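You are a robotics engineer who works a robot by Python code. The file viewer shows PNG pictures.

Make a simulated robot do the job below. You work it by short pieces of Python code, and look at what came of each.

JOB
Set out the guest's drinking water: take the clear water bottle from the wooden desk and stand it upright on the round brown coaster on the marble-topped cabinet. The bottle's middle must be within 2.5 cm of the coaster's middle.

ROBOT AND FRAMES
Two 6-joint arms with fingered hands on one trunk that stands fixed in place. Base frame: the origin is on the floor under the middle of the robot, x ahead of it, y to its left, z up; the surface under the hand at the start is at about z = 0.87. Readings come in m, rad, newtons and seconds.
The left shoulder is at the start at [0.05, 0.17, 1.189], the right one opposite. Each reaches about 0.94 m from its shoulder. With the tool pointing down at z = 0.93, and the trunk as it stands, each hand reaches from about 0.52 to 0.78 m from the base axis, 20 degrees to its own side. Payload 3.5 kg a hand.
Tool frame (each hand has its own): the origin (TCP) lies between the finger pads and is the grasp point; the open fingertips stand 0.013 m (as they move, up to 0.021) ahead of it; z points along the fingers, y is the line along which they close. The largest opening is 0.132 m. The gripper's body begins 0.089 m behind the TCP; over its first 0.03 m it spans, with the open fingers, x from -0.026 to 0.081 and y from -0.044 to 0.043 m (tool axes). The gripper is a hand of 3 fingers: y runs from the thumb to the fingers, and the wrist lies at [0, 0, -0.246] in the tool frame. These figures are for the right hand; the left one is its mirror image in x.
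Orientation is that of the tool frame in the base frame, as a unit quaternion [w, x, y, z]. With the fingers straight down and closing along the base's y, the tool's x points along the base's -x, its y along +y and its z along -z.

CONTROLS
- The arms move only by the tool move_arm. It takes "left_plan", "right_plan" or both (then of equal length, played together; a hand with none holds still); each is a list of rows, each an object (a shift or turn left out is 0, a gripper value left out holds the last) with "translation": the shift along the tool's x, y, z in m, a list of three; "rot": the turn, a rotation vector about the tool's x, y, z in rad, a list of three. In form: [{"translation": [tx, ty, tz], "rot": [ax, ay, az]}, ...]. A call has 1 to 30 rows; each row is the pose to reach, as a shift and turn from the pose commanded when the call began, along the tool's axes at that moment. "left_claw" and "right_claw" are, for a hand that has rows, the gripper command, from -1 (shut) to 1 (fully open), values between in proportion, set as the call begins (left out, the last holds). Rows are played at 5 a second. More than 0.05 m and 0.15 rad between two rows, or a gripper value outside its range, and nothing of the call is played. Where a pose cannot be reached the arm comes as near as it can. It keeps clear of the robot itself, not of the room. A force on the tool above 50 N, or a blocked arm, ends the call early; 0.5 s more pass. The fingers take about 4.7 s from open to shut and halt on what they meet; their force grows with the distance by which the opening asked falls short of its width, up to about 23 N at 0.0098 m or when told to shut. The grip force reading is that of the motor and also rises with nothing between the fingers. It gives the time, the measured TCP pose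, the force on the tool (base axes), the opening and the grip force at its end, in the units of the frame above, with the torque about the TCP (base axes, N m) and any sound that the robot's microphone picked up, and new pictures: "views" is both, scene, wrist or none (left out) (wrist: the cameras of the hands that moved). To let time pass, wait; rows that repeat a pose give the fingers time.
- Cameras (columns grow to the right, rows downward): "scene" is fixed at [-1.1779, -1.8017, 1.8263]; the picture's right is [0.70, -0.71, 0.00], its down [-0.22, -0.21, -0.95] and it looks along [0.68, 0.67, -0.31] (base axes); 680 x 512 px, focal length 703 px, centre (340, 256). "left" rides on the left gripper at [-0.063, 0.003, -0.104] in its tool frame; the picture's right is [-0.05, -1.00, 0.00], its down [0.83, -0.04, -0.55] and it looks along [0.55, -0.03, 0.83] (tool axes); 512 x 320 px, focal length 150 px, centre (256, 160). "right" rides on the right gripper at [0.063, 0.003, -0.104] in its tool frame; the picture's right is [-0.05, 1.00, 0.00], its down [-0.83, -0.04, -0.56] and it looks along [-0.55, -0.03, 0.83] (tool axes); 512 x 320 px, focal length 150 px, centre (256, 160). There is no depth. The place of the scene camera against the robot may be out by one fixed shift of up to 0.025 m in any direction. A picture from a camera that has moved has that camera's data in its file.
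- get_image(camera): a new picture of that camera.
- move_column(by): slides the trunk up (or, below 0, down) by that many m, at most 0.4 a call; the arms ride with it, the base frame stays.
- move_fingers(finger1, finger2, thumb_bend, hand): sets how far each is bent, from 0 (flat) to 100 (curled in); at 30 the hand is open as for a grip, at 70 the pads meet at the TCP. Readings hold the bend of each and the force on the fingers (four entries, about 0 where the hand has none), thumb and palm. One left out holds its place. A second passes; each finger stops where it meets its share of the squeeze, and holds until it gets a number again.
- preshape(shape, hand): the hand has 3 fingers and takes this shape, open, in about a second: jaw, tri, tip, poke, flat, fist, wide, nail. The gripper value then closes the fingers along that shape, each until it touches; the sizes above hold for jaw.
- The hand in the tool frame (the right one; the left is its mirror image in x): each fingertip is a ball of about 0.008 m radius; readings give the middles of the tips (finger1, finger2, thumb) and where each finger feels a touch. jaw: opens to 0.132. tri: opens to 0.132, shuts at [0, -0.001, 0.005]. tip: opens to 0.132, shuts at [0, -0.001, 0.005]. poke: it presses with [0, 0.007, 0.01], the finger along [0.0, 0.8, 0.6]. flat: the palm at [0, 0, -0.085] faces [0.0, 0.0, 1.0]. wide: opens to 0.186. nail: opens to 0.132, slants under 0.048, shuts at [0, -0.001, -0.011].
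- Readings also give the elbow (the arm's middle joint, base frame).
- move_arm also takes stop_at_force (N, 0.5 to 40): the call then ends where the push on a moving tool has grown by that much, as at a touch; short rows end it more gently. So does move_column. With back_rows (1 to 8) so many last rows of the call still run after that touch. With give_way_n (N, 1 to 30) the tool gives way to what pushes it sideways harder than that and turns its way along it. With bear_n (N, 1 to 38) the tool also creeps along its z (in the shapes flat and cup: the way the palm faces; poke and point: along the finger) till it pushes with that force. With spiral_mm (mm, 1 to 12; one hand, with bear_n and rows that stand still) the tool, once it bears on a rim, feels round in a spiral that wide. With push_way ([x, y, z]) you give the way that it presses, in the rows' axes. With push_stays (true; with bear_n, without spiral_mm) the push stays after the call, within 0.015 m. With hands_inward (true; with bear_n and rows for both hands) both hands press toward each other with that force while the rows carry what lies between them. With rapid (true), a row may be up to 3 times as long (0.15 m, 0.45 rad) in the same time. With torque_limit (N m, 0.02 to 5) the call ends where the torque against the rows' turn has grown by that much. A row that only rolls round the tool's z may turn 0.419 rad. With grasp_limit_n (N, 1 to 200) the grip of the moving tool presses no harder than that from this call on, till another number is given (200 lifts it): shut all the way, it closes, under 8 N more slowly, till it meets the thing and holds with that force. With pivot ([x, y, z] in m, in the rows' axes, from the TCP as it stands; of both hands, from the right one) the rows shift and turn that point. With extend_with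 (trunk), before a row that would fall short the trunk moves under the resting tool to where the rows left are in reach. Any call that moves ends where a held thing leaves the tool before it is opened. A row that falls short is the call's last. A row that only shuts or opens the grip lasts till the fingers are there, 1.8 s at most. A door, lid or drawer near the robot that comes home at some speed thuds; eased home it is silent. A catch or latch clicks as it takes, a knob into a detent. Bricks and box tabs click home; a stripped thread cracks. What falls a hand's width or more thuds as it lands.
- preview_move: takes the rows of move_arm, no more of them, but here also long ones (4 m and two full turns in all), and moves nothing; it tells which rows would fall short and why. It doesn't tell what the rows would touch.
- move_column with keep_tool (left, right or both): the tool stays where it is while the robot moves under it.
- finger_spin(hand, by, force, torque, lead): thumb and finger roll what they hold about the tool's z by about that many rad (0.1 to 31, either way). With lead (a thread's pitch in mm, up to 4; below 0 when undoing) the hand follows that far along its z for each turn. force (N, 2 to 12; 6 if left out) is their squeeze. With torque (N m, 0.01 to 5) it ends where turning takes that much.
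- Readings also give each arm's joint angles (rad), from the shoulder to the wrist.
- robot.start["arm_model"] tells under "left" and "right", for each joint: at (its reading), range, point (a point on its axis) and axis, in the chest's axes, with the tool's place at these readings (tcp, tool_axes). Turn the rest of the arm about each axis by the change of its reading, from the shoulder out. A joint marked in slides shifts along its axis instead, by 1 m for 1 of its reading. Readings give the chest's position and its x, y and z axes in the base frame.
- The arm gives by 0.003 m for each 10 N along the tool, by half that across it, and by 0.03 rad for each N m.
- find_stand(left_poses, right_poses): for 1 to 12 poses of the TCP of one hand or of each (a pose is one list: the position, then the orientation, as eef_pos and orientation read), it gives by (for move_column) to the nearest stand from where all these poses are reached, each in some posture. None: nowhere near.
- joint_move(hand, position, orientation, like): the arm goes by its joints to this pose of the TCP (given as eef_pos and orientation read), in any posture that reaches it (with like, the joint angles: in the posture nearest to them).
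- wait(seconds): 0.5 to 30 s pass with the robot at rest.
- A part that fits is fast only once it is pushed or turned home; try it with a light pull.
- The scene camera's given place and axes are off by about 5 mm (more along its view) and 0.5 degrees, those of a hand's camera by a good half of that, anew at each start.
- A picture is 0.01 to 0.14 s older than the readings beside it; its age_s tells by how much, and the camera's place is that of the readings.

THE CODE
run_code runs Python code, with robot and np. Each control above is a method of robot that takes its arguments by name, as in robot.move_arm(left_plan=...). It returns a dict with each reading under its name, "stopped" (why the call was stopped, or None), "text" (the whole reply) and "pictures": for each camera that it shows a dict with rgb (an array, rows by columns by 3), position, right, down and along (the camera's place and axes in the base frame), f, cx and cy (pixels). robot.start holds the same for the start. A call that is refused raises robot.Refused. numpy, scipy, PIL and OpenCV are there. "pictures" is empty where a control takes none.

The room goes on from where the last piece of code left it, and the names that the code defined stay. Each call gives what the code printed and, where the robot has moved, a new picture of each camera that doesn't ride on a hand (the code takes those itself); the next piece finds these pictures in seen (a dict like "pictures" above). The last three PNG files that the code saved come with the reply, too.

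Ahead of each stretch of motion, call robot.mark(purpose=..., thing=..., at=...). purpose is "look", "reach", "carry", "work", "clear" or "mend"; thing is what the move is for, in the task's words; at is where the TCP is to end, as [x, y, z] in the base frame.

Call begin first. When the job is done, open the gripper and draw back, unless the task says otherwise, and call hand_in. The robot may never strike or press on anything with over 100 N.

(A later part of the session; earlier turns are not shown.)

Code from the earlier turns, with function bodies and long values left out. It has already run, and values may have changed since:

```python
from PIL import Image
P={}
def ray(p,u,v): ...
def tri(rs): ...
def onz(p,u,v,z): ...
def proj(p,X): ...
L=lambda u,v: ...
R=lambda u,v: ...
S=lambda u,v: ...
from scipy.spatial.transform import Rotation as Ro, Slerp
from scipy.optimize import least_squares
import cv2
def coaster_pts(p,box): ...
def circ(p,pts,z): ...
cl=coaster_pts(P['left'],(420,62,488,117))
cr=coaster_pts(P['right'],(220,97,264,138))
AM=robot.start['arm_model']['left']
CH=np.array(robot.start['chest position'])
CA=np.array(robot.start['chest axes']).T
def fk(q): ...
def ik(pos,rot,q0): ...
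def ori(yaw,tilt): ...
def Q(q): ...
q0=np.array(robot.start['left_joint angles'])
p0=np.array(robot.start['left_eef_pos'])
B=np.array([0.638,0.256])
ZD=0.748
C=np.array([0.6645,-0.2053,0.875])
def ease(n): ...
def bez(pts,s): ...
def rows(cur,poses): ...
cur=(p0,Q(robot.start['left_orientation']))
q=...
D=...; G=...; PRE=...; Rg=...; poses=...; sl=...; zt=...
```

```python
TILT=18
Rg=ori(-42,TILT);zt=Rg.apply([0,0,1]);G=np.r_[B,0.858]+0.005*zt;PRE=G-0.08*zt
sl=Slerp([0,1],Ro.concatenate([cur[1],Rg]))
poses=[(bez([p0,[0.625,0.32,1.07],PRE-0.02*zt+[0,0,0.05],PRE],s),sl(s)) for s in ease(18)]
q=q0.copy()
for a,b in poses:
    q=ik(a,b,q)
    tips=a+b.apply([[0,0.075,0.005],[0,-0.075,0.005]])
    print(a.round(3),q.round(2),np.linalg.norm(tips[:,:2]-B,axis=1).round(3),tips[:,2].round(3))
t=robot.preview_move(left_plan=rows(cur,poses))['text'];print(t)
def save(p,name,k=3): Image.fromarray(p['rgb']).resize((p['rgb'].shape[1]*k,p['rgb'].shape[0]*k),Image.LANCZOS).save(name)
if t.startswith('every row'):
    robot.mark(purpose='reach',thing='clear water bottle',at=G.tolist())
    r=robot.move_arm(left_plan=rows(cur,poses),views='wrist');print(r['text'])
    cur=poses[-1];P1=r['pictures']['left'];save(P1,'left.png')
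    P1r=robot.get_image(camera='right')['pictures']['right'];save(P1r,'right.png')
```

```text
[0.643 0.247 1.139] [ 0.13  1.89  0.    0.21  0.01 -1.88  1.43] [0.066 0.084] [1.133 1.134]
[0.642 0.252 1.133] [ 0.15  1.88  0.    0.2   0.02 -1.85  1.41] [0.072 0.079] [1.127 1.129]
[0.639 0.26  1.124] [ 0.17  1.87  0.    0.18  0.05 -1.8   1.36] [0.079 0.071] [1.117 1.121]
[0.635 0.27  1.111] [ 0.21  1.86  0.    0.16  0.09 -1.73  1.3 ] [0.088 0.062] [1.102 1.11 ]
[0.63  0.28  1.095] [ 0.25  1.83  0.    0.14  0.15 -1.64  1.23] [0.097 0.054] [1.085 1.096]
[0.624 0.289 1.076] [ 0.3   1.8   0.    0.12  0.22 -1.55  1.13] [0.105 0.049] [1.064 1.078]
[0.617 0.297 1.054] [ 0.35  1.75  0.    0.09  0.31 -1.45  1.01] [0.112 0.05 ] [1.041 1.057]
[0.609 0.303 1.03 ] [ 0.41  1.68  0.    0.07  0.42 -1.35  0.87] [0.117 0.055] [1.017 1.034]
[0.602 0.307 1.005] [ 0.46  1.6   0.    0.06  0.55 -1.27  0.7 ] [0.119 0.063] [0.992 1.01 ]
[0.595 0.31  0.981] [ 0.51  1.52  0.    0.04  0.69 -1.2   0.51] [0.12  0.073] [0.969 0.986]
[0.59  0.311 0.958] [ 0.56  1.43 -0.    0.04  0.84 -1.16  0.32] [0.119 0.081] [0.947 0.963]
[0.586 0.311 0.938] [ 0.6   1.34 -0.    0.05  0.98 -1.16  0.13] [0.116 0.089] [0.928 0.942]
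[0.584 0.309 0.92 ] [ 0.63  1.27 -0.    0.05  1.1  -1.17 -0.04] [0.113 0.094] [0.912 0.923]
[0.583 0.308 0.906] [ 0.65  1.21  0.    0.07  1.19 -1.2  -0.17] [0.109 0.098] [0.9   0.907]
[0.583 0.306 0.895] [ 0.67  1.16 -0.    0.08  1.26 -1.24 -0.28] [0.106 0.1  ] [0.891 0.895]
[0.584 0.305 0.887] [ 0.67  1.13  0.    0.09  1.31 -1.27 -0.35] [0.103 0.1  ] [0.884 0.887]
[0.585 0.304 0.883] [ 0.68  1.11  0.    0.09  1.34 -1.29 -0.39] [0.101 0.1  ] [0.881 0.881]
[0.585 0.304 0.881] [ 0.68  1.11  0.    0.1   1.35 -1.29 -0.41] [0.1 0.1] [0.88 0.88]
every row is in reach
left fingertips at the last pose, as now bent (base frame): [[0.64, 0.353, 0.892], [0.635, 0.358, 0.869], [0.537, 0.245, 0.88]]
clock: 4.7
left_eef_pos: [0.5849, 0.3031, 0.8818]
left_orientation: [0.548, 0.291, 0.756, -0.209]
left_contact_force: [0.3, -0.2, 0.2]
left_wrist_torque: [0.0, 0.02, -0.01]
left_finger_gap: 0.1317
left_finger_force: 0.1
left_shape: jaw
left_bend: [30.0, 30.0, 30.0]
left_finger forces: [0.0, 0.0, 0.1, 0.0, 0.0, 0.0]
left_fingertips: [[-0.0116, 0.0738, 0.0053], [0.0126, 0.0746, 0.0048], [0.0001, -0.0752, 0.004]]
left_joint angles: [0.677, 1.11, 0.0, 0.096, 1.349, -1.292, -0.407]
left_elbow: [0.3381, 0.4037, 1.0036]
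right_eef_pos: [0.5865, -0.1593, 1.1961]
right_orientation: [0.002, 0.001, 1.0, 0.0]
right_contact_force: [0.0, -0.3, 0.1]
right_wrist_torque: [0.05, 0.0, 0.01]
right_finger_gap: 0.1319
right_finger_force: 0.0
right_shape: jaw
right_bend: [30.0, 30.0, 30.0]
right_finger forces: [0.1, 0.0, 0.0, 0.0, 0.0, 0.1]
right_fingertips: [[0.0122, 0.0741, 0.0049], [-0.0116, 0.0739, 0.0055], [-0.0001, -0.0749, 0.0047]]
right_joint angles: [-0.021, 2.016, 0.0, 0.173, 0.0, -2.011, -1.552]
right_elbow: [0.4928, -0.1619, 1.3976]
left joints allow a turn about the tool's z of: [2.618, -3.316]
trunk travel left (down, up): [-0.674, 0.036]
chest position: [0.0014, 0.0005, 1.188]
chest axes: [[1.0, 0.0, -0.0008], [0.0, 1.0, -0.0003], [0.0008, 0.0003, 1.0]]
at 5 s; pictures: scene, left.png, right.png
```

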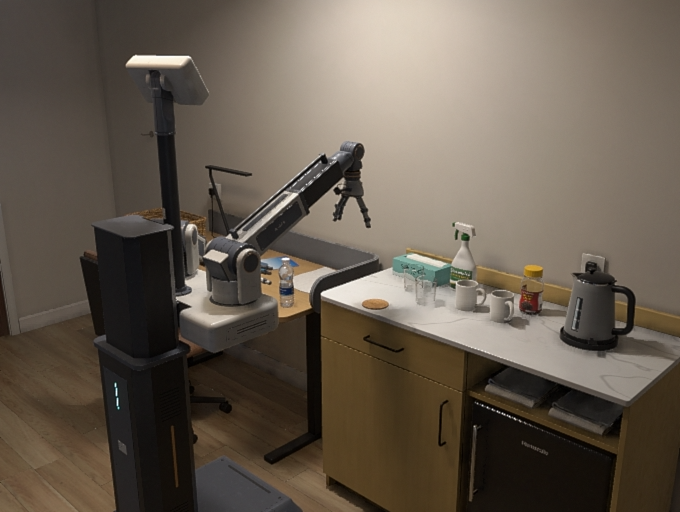

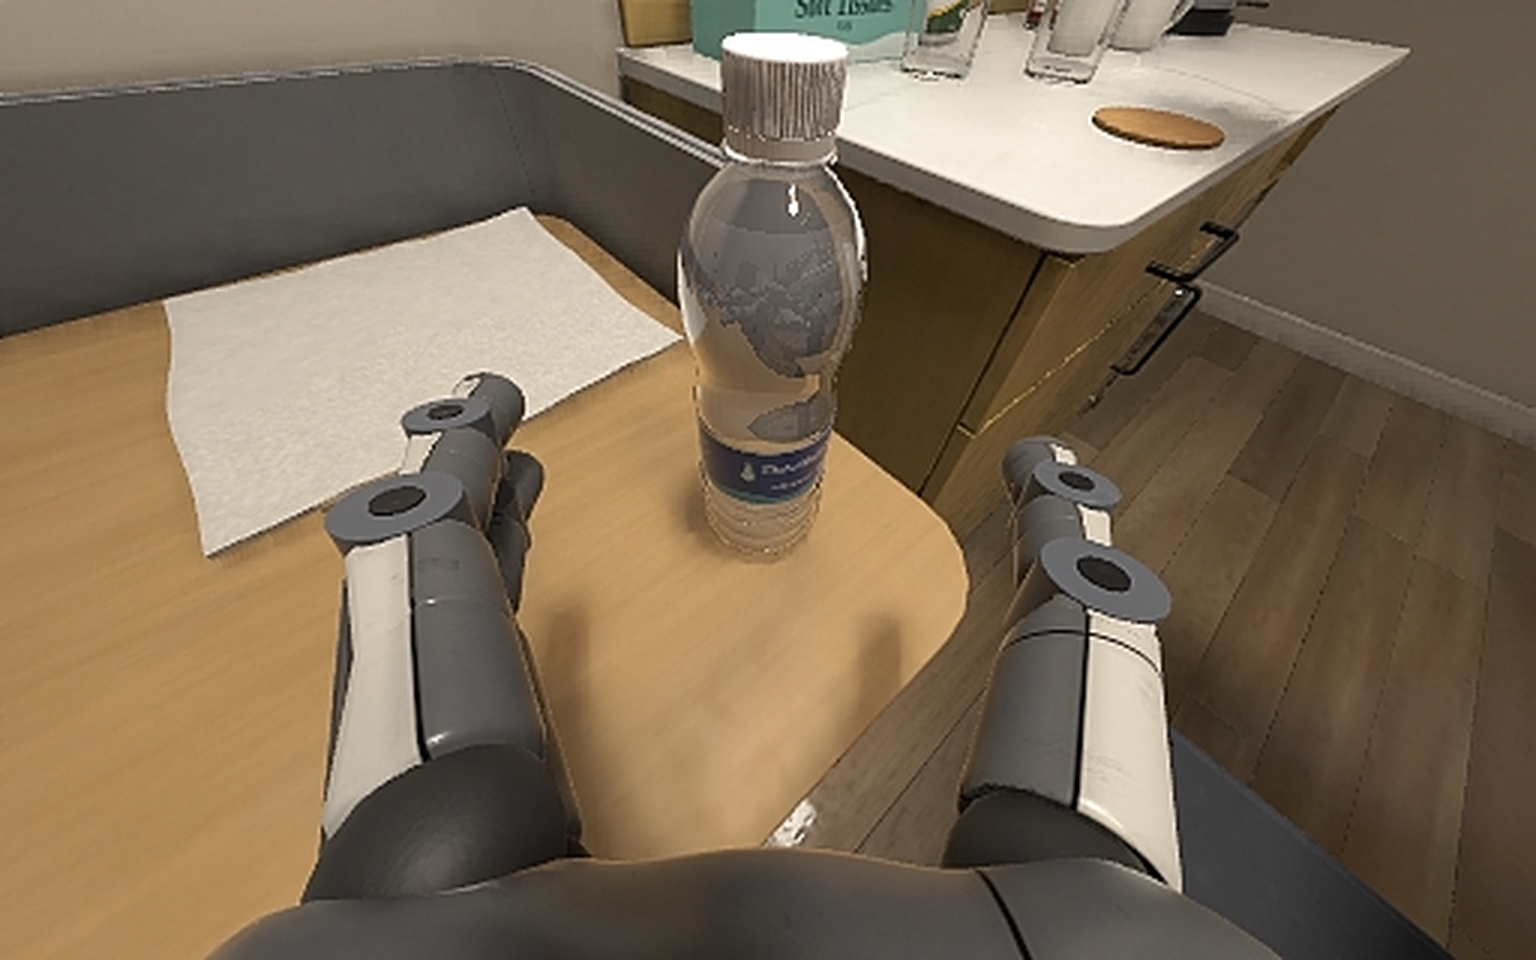

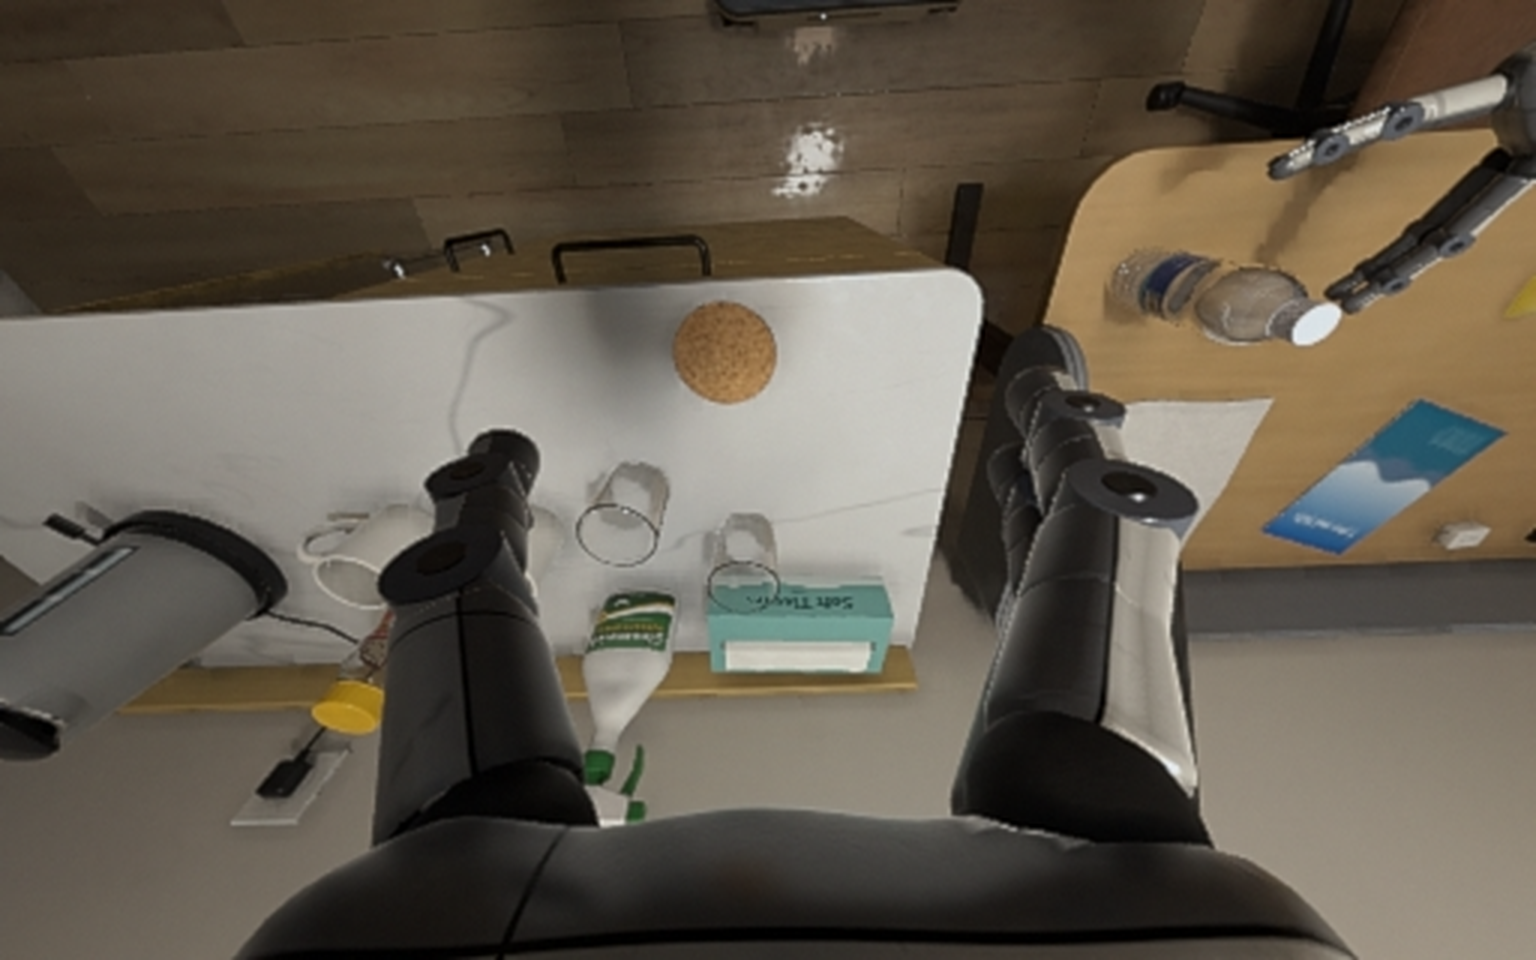

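```python
L1=lambda u,v:ray(P1,u/3,v/3)
print('cap',tri([ray(P['left'],250,104.5),ray(P['right'],438.6,107.7),L1(785,46)]))
print('coaster',tri([ray(P['left'],*proj(P['left'],[0.6652,-0.2054,0.875])),ray(P['right'],*proj(P['right'],[0.664,-0.2053,0.875])),L1(1156,124)]))
print('paper',tri([L(453,18),R(1273,399),L1(207,556)]))
from PIL import ImageDraw
im=Image.fromarray(P1['rgb']).resize((2560,1600),Image.LANCZOS);d=ImageDraw.Draw(im)
for z,rad in ((0.748,0.027),(0.80,0.03),(0.858,0.027),(0.895,0.03),(0.95,0.015)):
    pts=[tuple(5*proj(P1,[B[0]+rad*np.cos(a),B[1]+rad*np.sin(a),z])) for a in np.linspace(0,6.284,60)]
    d.line(pts,fill=(255,0,0),width=1);d.text((max(p[0] for p in pts)+8,np.mean([p[1] for p in pts])),str(z),fill=(255,255,0))
d.line([tuple(5*proj(P1,C+[0.05*np.cos(a),0.05*np.sin(a),0])) for a in np.linspace(0,6.284,60)],fill=(0,0,255))
im.crop((950,0,2150,1000)).save('left.png')
```

```text
cap (array([0.6375, 0.2553, 0.9524]), [0.0013, 0.0016, 0.0011])
coaster (array([ 0.6651, -0.2055,  0.8745]), [0.0004, 0.0009, 0.0007])
paper (array([0.801 , 0.4994, 0.7491]), [0.0025, 0.0025, 0.0007])
at 5 s; pictures: left.png
```

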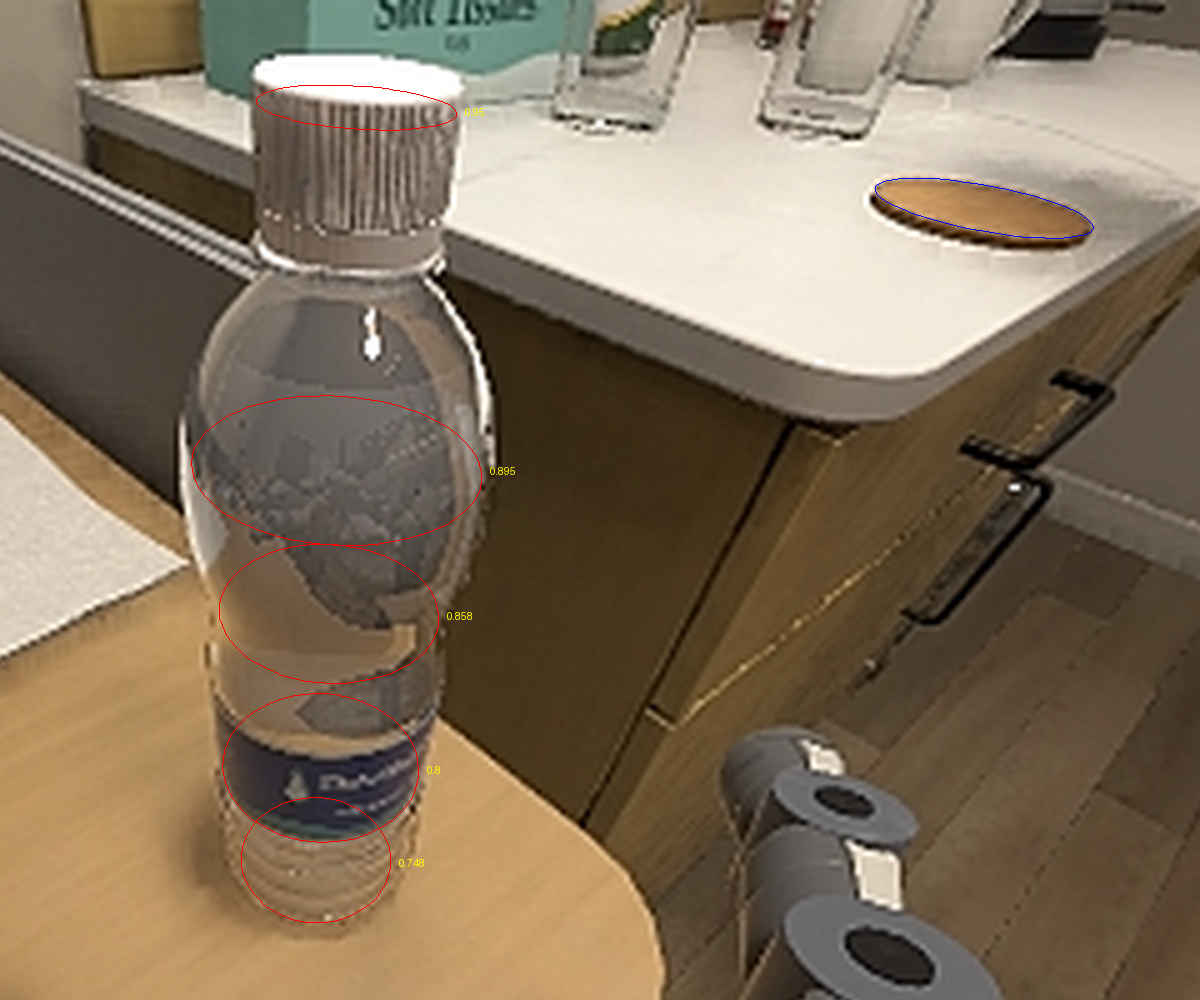

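```python
B=np.array([0.6375,0.2557]);G=np.r_[B,0.860]+0.003*zt
poses=[(PRE+(G-PRE)*s,Rg) for s in ease(7)]
robot.mark(purpose='reach',thing='clear water bottle',at=G.tolist())
r=robot.move_arm(left_plan=rows(cur,poses),left_claw=0.35);cur=poses[-1]
print(r['stopped'],r['left_eef_pos'],r['left_contact_force'],r['left_finger_gap'],r['left_finger forces'])
if r['stopped'] is None:
    r=robot.move_arm(left_plan=[{'translation':[0,0,0]}],left_claw=-1,grasp_limit_n=18,views='wrist');print(r['text'])
    P2=r['pictures']['left'];save(P2,'left.png')
    P2r=robot.get_image(camera='right')['pictures']['right']
    Image.fromarray(P2r['rgb']).crop((340,30,490,140)).resize((1200,880),Image.BICUBIC).save('right.png')
```

```text
None [0.6392, 0.2538, 0.8588] [0.4, -0.2, -0.3] 0.0871 [0.0, 0.0, 0.0, 0.1, 0.0, 0.1]
clock: 9.1
left_eef_pos: [0.6398, 0.2542, 0.8587]
left_orientation: [0.548, 0.291, 0.756, -0.209]
left_contact_force: [0.7, 0.2, -0.2]
left_mean force: [0.42, -0.01, 0.07]
left_wrist_torque: [-0.03, 0.0, -0.04]
left_finger_gap: 0.0473
left_finger_force: 18.4
left_shape: jaw
left_bend: [57.0, 56.0, 55.0]
left_finger forces: [8.3, 8.0, 0.0, 0.0, 15.0, 0.0]
left_fingertips: [[-0.0129, 0.0301, 0.0047], [0.012, 0.0314, 0.0043], [0.0002, -0.0337, 0.0039]]
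left_touch: [[-0.0116, 0.0246, 0.0029], [0.0118, 0.0256, 0.0049], [0.0012, -0.0271, 0.0009]]
left_joint angles: [0.525, 1.089, 0.0, 0.12, 1.417, -1.154, -0.403]
left_elbow: [0.3897, 0.3669, 0.9871]
right_eef_pos: [0.5866, -0.1594, 1.196]
right_orientation: [0.002, 0.001, 1.0, 0.0]
right_contact_force: [0.7, -0.3, 0.7]
right_mean force: [0.12, -0.03, 0.05]
right_wrist_torque: [-0.04, 0.0, 0.01]
right_finger_gap: 0.1319
right_finger_force: 0.0
right_shape: jaw
right_bend: [30.0, 30.0, 30.0]
right_finger forces: [0.0, 0.0, 0.1, 0.0, 0.1, 0.0]
right_fingertips: [[0.0122, 0.0741, 0.0049], [-0.0116, 0.0739, 0.0055], [-0.0001, -0.0749, 0.0047]]
right_joint angles: [-0.021, 2.016, 0.0, 0.173, 0.0, -2.011, -1.552]
right_elbow: [0.4928, -0.1619, 1.3976]
left joints allow a turn about the tool's z of: [2.618, -3.316]
trunk travel left (down, up): [-0.674, 0.036]
chest position: [0.0015, 0.0004, 1.188]
chest axes: [[1.0, 0.0, -0.001], [0.0, 1.0, -0.0003], [0.001, 0.0003, 1.0]]
at 9 s; pictures: scene, left.png, right.png
```

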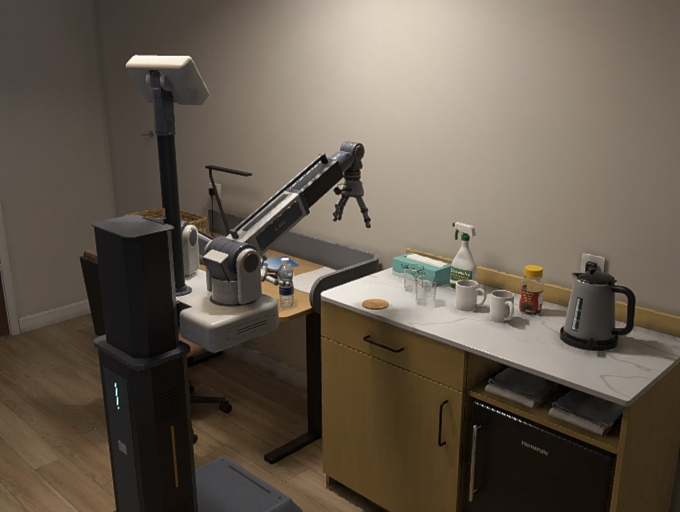

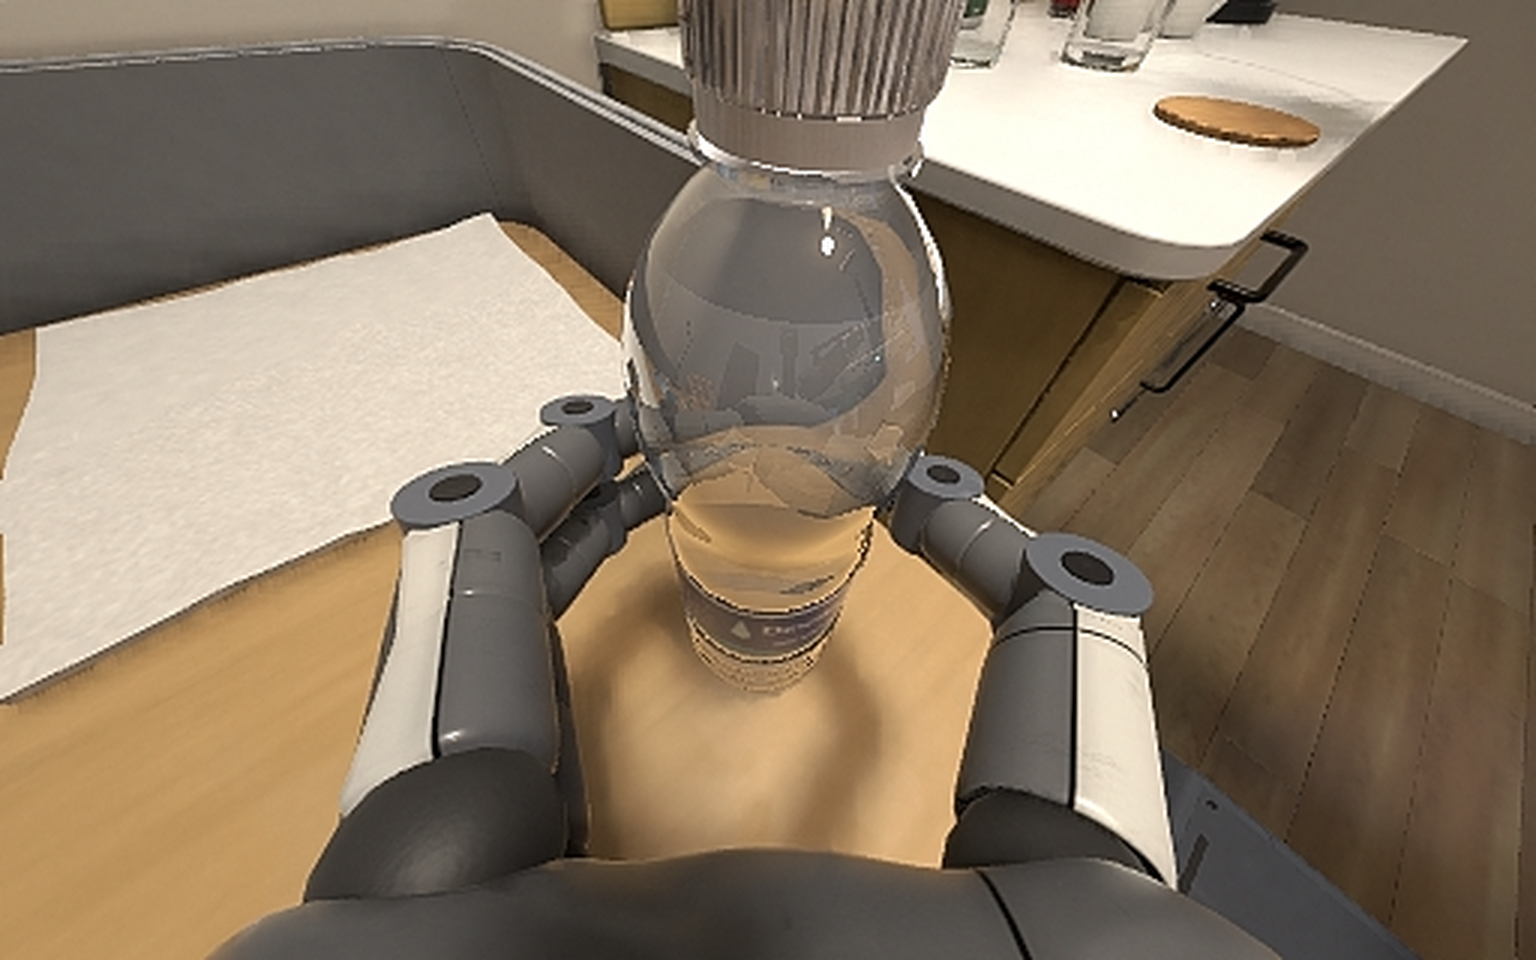

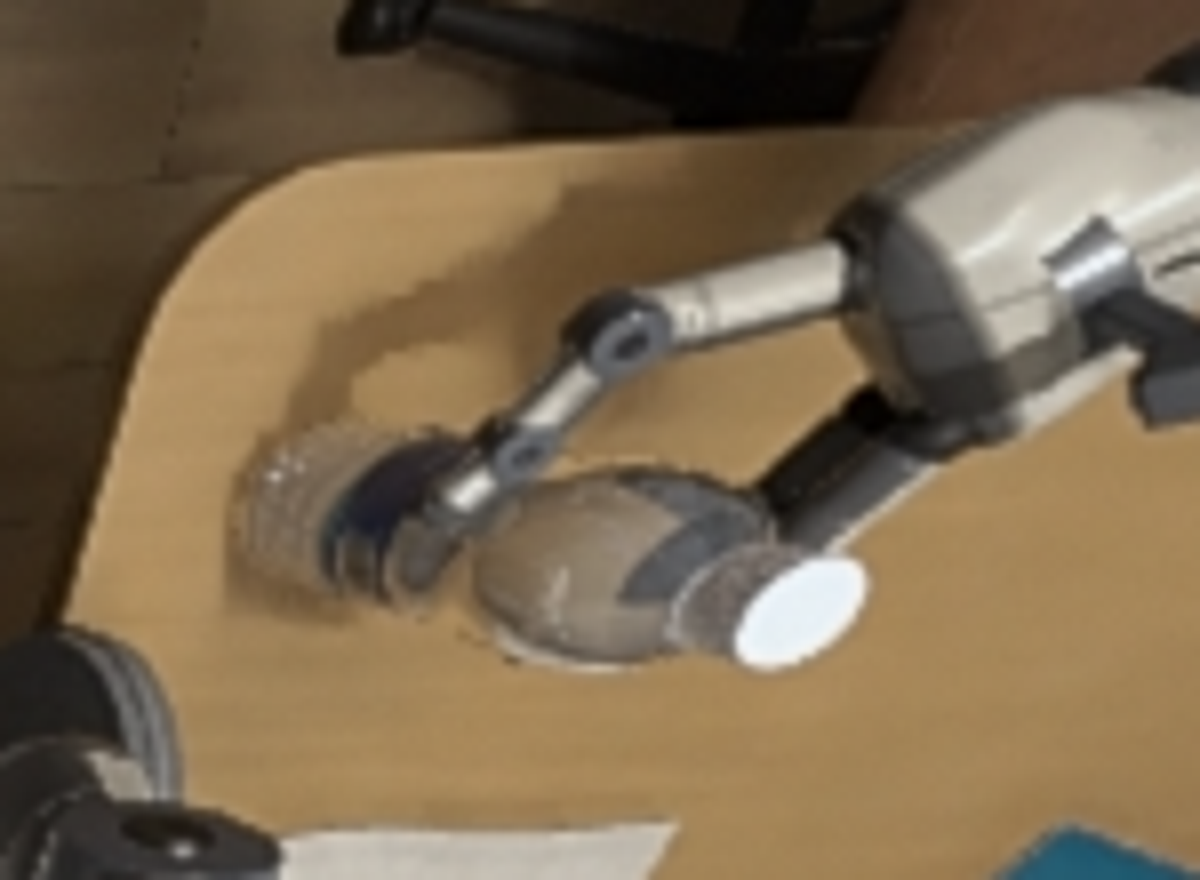

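```python
C=np.array([0.665,-0.2054,0.8745])
Rp=ori(-55,TILT);zp=Rp.apply([0,0,1])
D=C+[0,0,0.860-ZD]+0.003*zp
H=1.032
a1=np.array([G[0],G[1],0.94]);a2=np.array([0.643,0.15,H]);a3=np.array([0.662,-0.13,H]);a4=D+[0,0,0.015]
pts=[G+(a1-G)*s for s in np.linspace(0,1,40)]+[bez([a1,[G[0],G[1],H],a2],s) for s in np.linspace(0,1,60)[1:]]+[a2+(a3-a2)*s for s in np.linspace(0,1,60)[1:]]+[bez([a3,[D[0],D[1],H],a4],s) for s in np.linspace(0,1,60)[1:]]
pts=np.array(pts);sa=np.r_[0,np.cumsum(np.linalg.norm(np.diff(pts,axis=0),axis=1))]
poses=[]
for s in ease(28):
    a=np.array([np.interp(s*sa[-1],sa,pts[:,i]) for i in range(3)])
    f=(G[1]-a[1])/(G[1]-D[1]);poses.append((a,ori(-42-13*f,TILT)))
q=np.array(r['left_joint angles'])
for a,b in poses[::3]:
    q=ik(a,b,q);print(a.round(3),q.round(2))
t=robot.preview_move(left_plan=rows(cur,poses))['text'];print(t)
if t.startswith('every row'):
    robot.mark(purpose='carry',thing='clear water bottle',at=D.tolist())
    r=robot.move_arm(left_plan=rows(cur,poses),views='wrist');print(r['text'])
    cur=poses[-1];P3=r['pictures']['left'];save(P3,'left.png')
    P3r=robot.get_image(camera='right')['pictures']['right'];save(P3r,'right.png')
    P3s=robot.get_image(camera='scene')['pictures']['scene']
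    Image.fromarray(P3s['rgb']).crop((290,205,450,325)).resize((1280,960),Image.BICUBIC).save('scene.png')
```

```text
[0.64  0.254 0.861] [ 0.52  1.09  0.    0.12  1.42 -1.16 -0.4 ]
[0.64  0.254 0.893] [ 0.52  1.14  0.    0.11  1.4  -1.17 -0.34]
[0.64  0.253 0.955] [ 0.52  1.25 -0.    0.08  1.35 -1.19 -0.23]
[0.641 0.21  1.021] [ 0.44  1.38  0.    0.05  1.31 -1.16 -0.08]
[0.645 0.117 1.032] [ 0.26  1.39  0.    0.03  1.31 -1.03 -0.02]
[0.652 0.019 1.032] [ 0.05  1.39  0.    0.03  1.31 -0.88  0.03]
[ 0.658 -0.073  1.032] [-0.13  1.4   0.    0.05  1.29 -0.75  0.08]
[ 0.663 -0.15   1.031] [-0.27  1.41  0.    0.08  1.27 -0.66  0.14]
[ 0.666 -0.2    1.018] [-0.36  1.39  0.    0.1   1.28 -0.6   0.14]
[ 0.667 -0.208  1.001] [-0.37  1.36  0.    0.11  1.32 -0.58  0.09]
every row is in reach
left fingertips at the last pose, as now bent (base frame): [[0.696, -0.198, 1.011], [0.694, -0.19, 0.988], [0.642, -0.23, 1.0]]
clock: 10.8
left_eef_pos: [0.6376, 0.2528, 0.9501]
left_orientation: [0.548, 0.291, 0.756, -0.209]
left_contact_force: [0.9, -0.1, -0.2]
left_wrist_torque: [0.01, 0.01, 0.02]
left_finger_gap: 0.0048
left_finger_force: 0.0
left_shape: jaw
left_bend: [72.0, 71.0, 71.0]
left_finger forces: [0.0, 0.1, 0.0, 0.1, 0.0, 0.1]
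left_fingertips: [[-0.0119, 0.0041, 0.0027], [0.012, 0.0063, 0.0025], [-0.0007, -0.0056, 0.0007]]
left_joint angles: [0.524, 1.246, 0.0, 0.084, 1.353, -1.182, -0.234]
left_elbow: [0.38, 0.36, 1.0605]
right_eef_pos: [0.5865, -0.1594, 1.196]
right_orientation: [0.002, 0.001, 1.0, 0.0]
right_contact_force: [-0.6, -1.0, -0.8]
right_wrist_torque: [0.01, 0.03, -0.04]
right_finger_gap: 0.1319
right_finger_force: 0.0
right_shape: jaw
right_bend: [30.0, 30.0, 30.0]
right_finger forces: [0.0, 0.1, 0.0, 0.0, 0.0, 0.0]
right_fingertips: [[0.0122, 0.0741, 0.0049], [-0.0116, 0.0739, 0.0055], [-0.0001, -0.0749, 0.0047]]
right_joint angles: [-0.021, 2.016, 0.0, 0.173, 0.0, -2.011, -1.552]
right_elbow: [0.4928, -0.1619, 1.3976]
left joints allow a turn about the tool's z of: [2.793, -3.142]
trunk travel left (down, up): [-0.674, 0.036]
chest position: [0.0014, 0.0004, 1.188]
chest axes: [[1.0, 0.0, -0.0008], [0.0, 1.0, -0.0002], [0.0008, 0.0002, 1.0]]
heard: thud
stopped in row 7 (left hand): the held thing left the tool; the commanded pose is now the measured one
at 11 s; pictures: scene, left.png, right.png, scene.png
```

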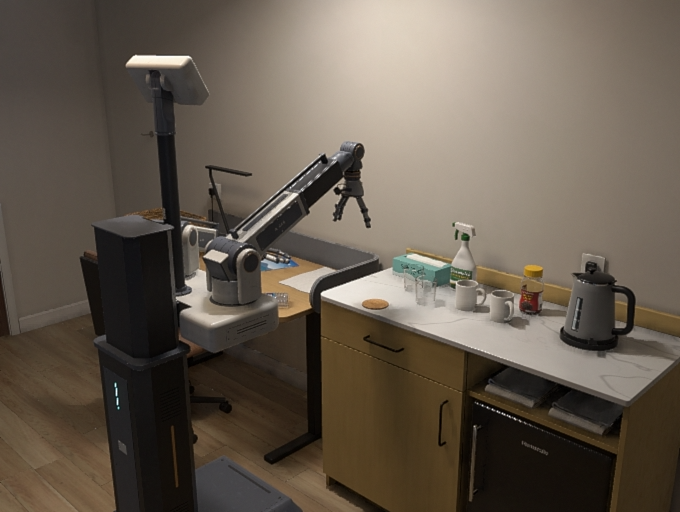

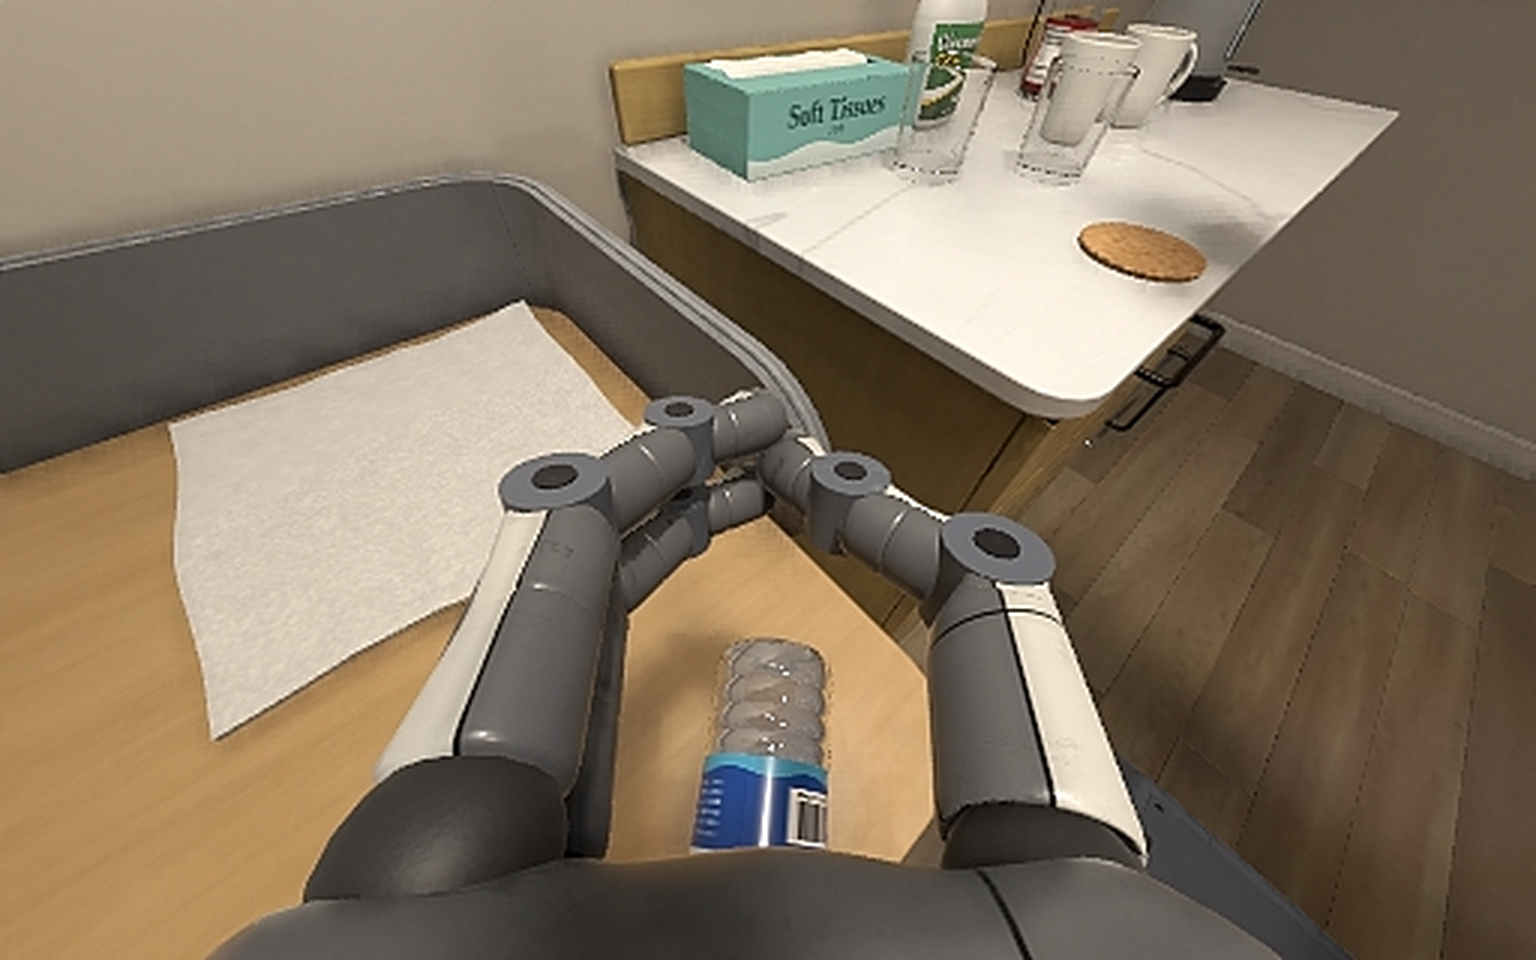

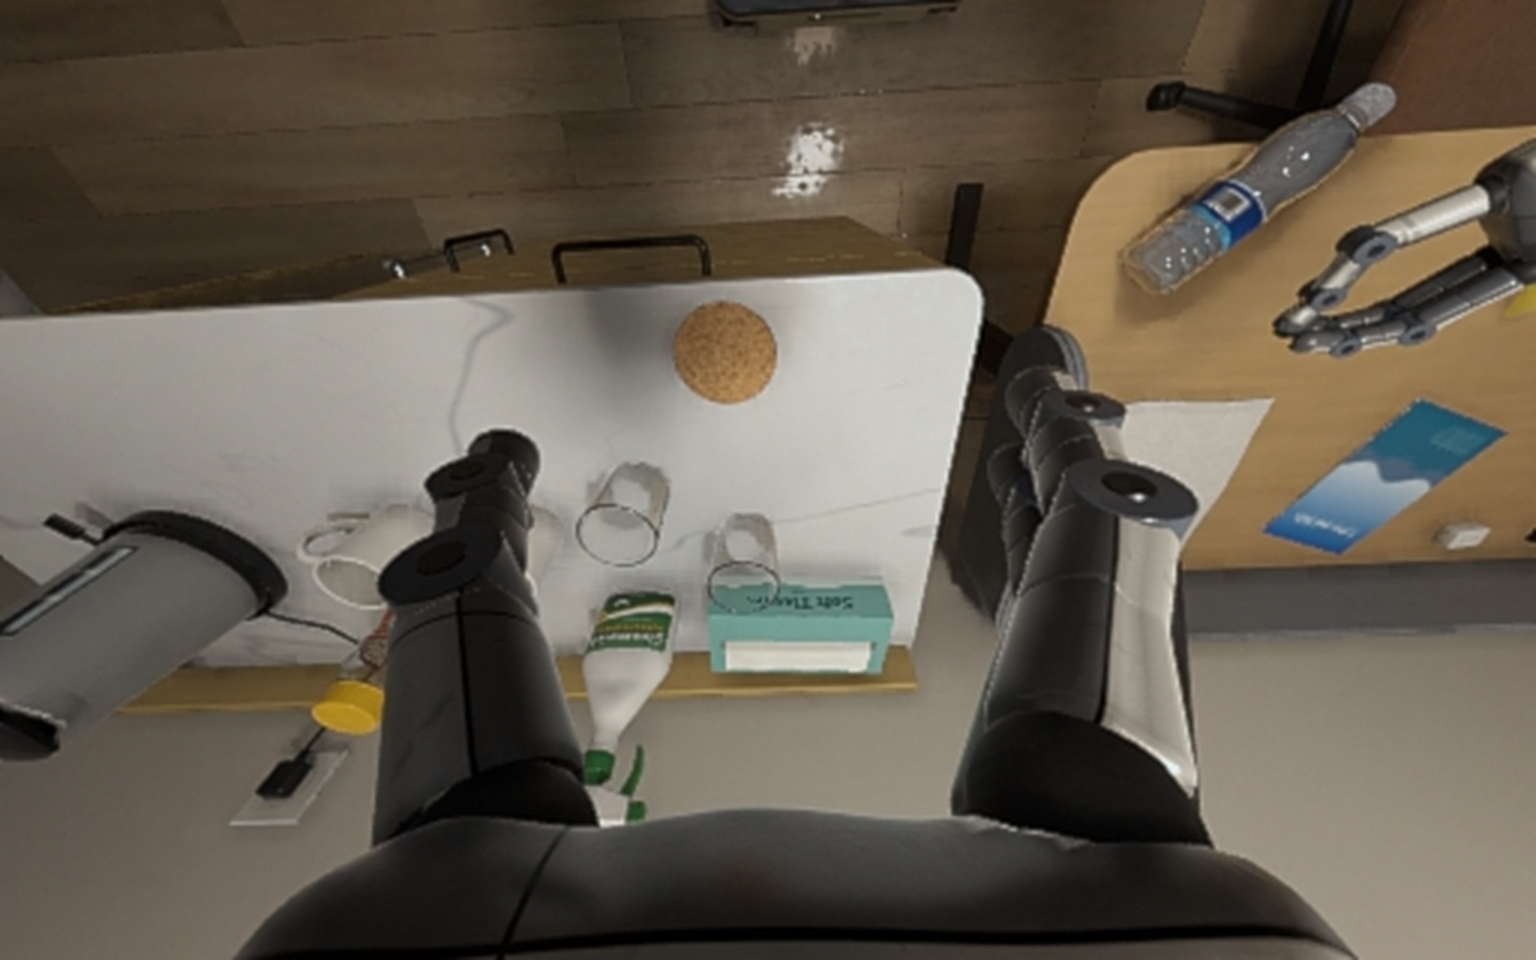

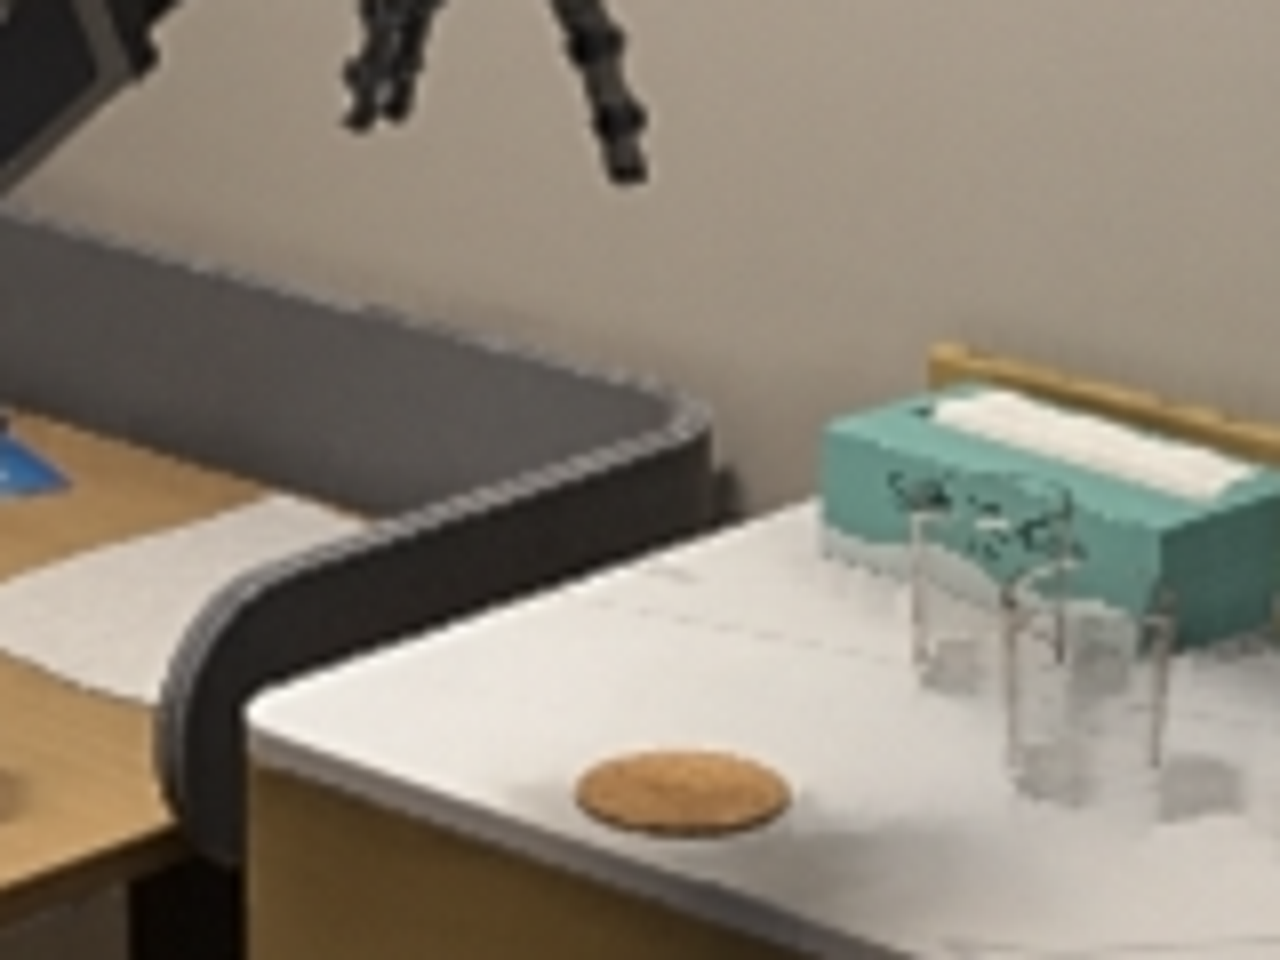

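```python
P4={}
for c in ['right','left','scene']:
    rr=robot.get_image(camera=c);P4[c]=rr['pictures'][c];print(rr['text'][:200])
save(P4['left'],'left.png');save(P4['right'],'right.png')
Image.fromarray(P4['scene']['rgb']).crop((220,230,380,350)).resize((1280,960),Image.BICUBIC).save('scene.png')
```

```text
taken
taken
taken
at 11 s; pictures: left.png, right.png, scene.png
```

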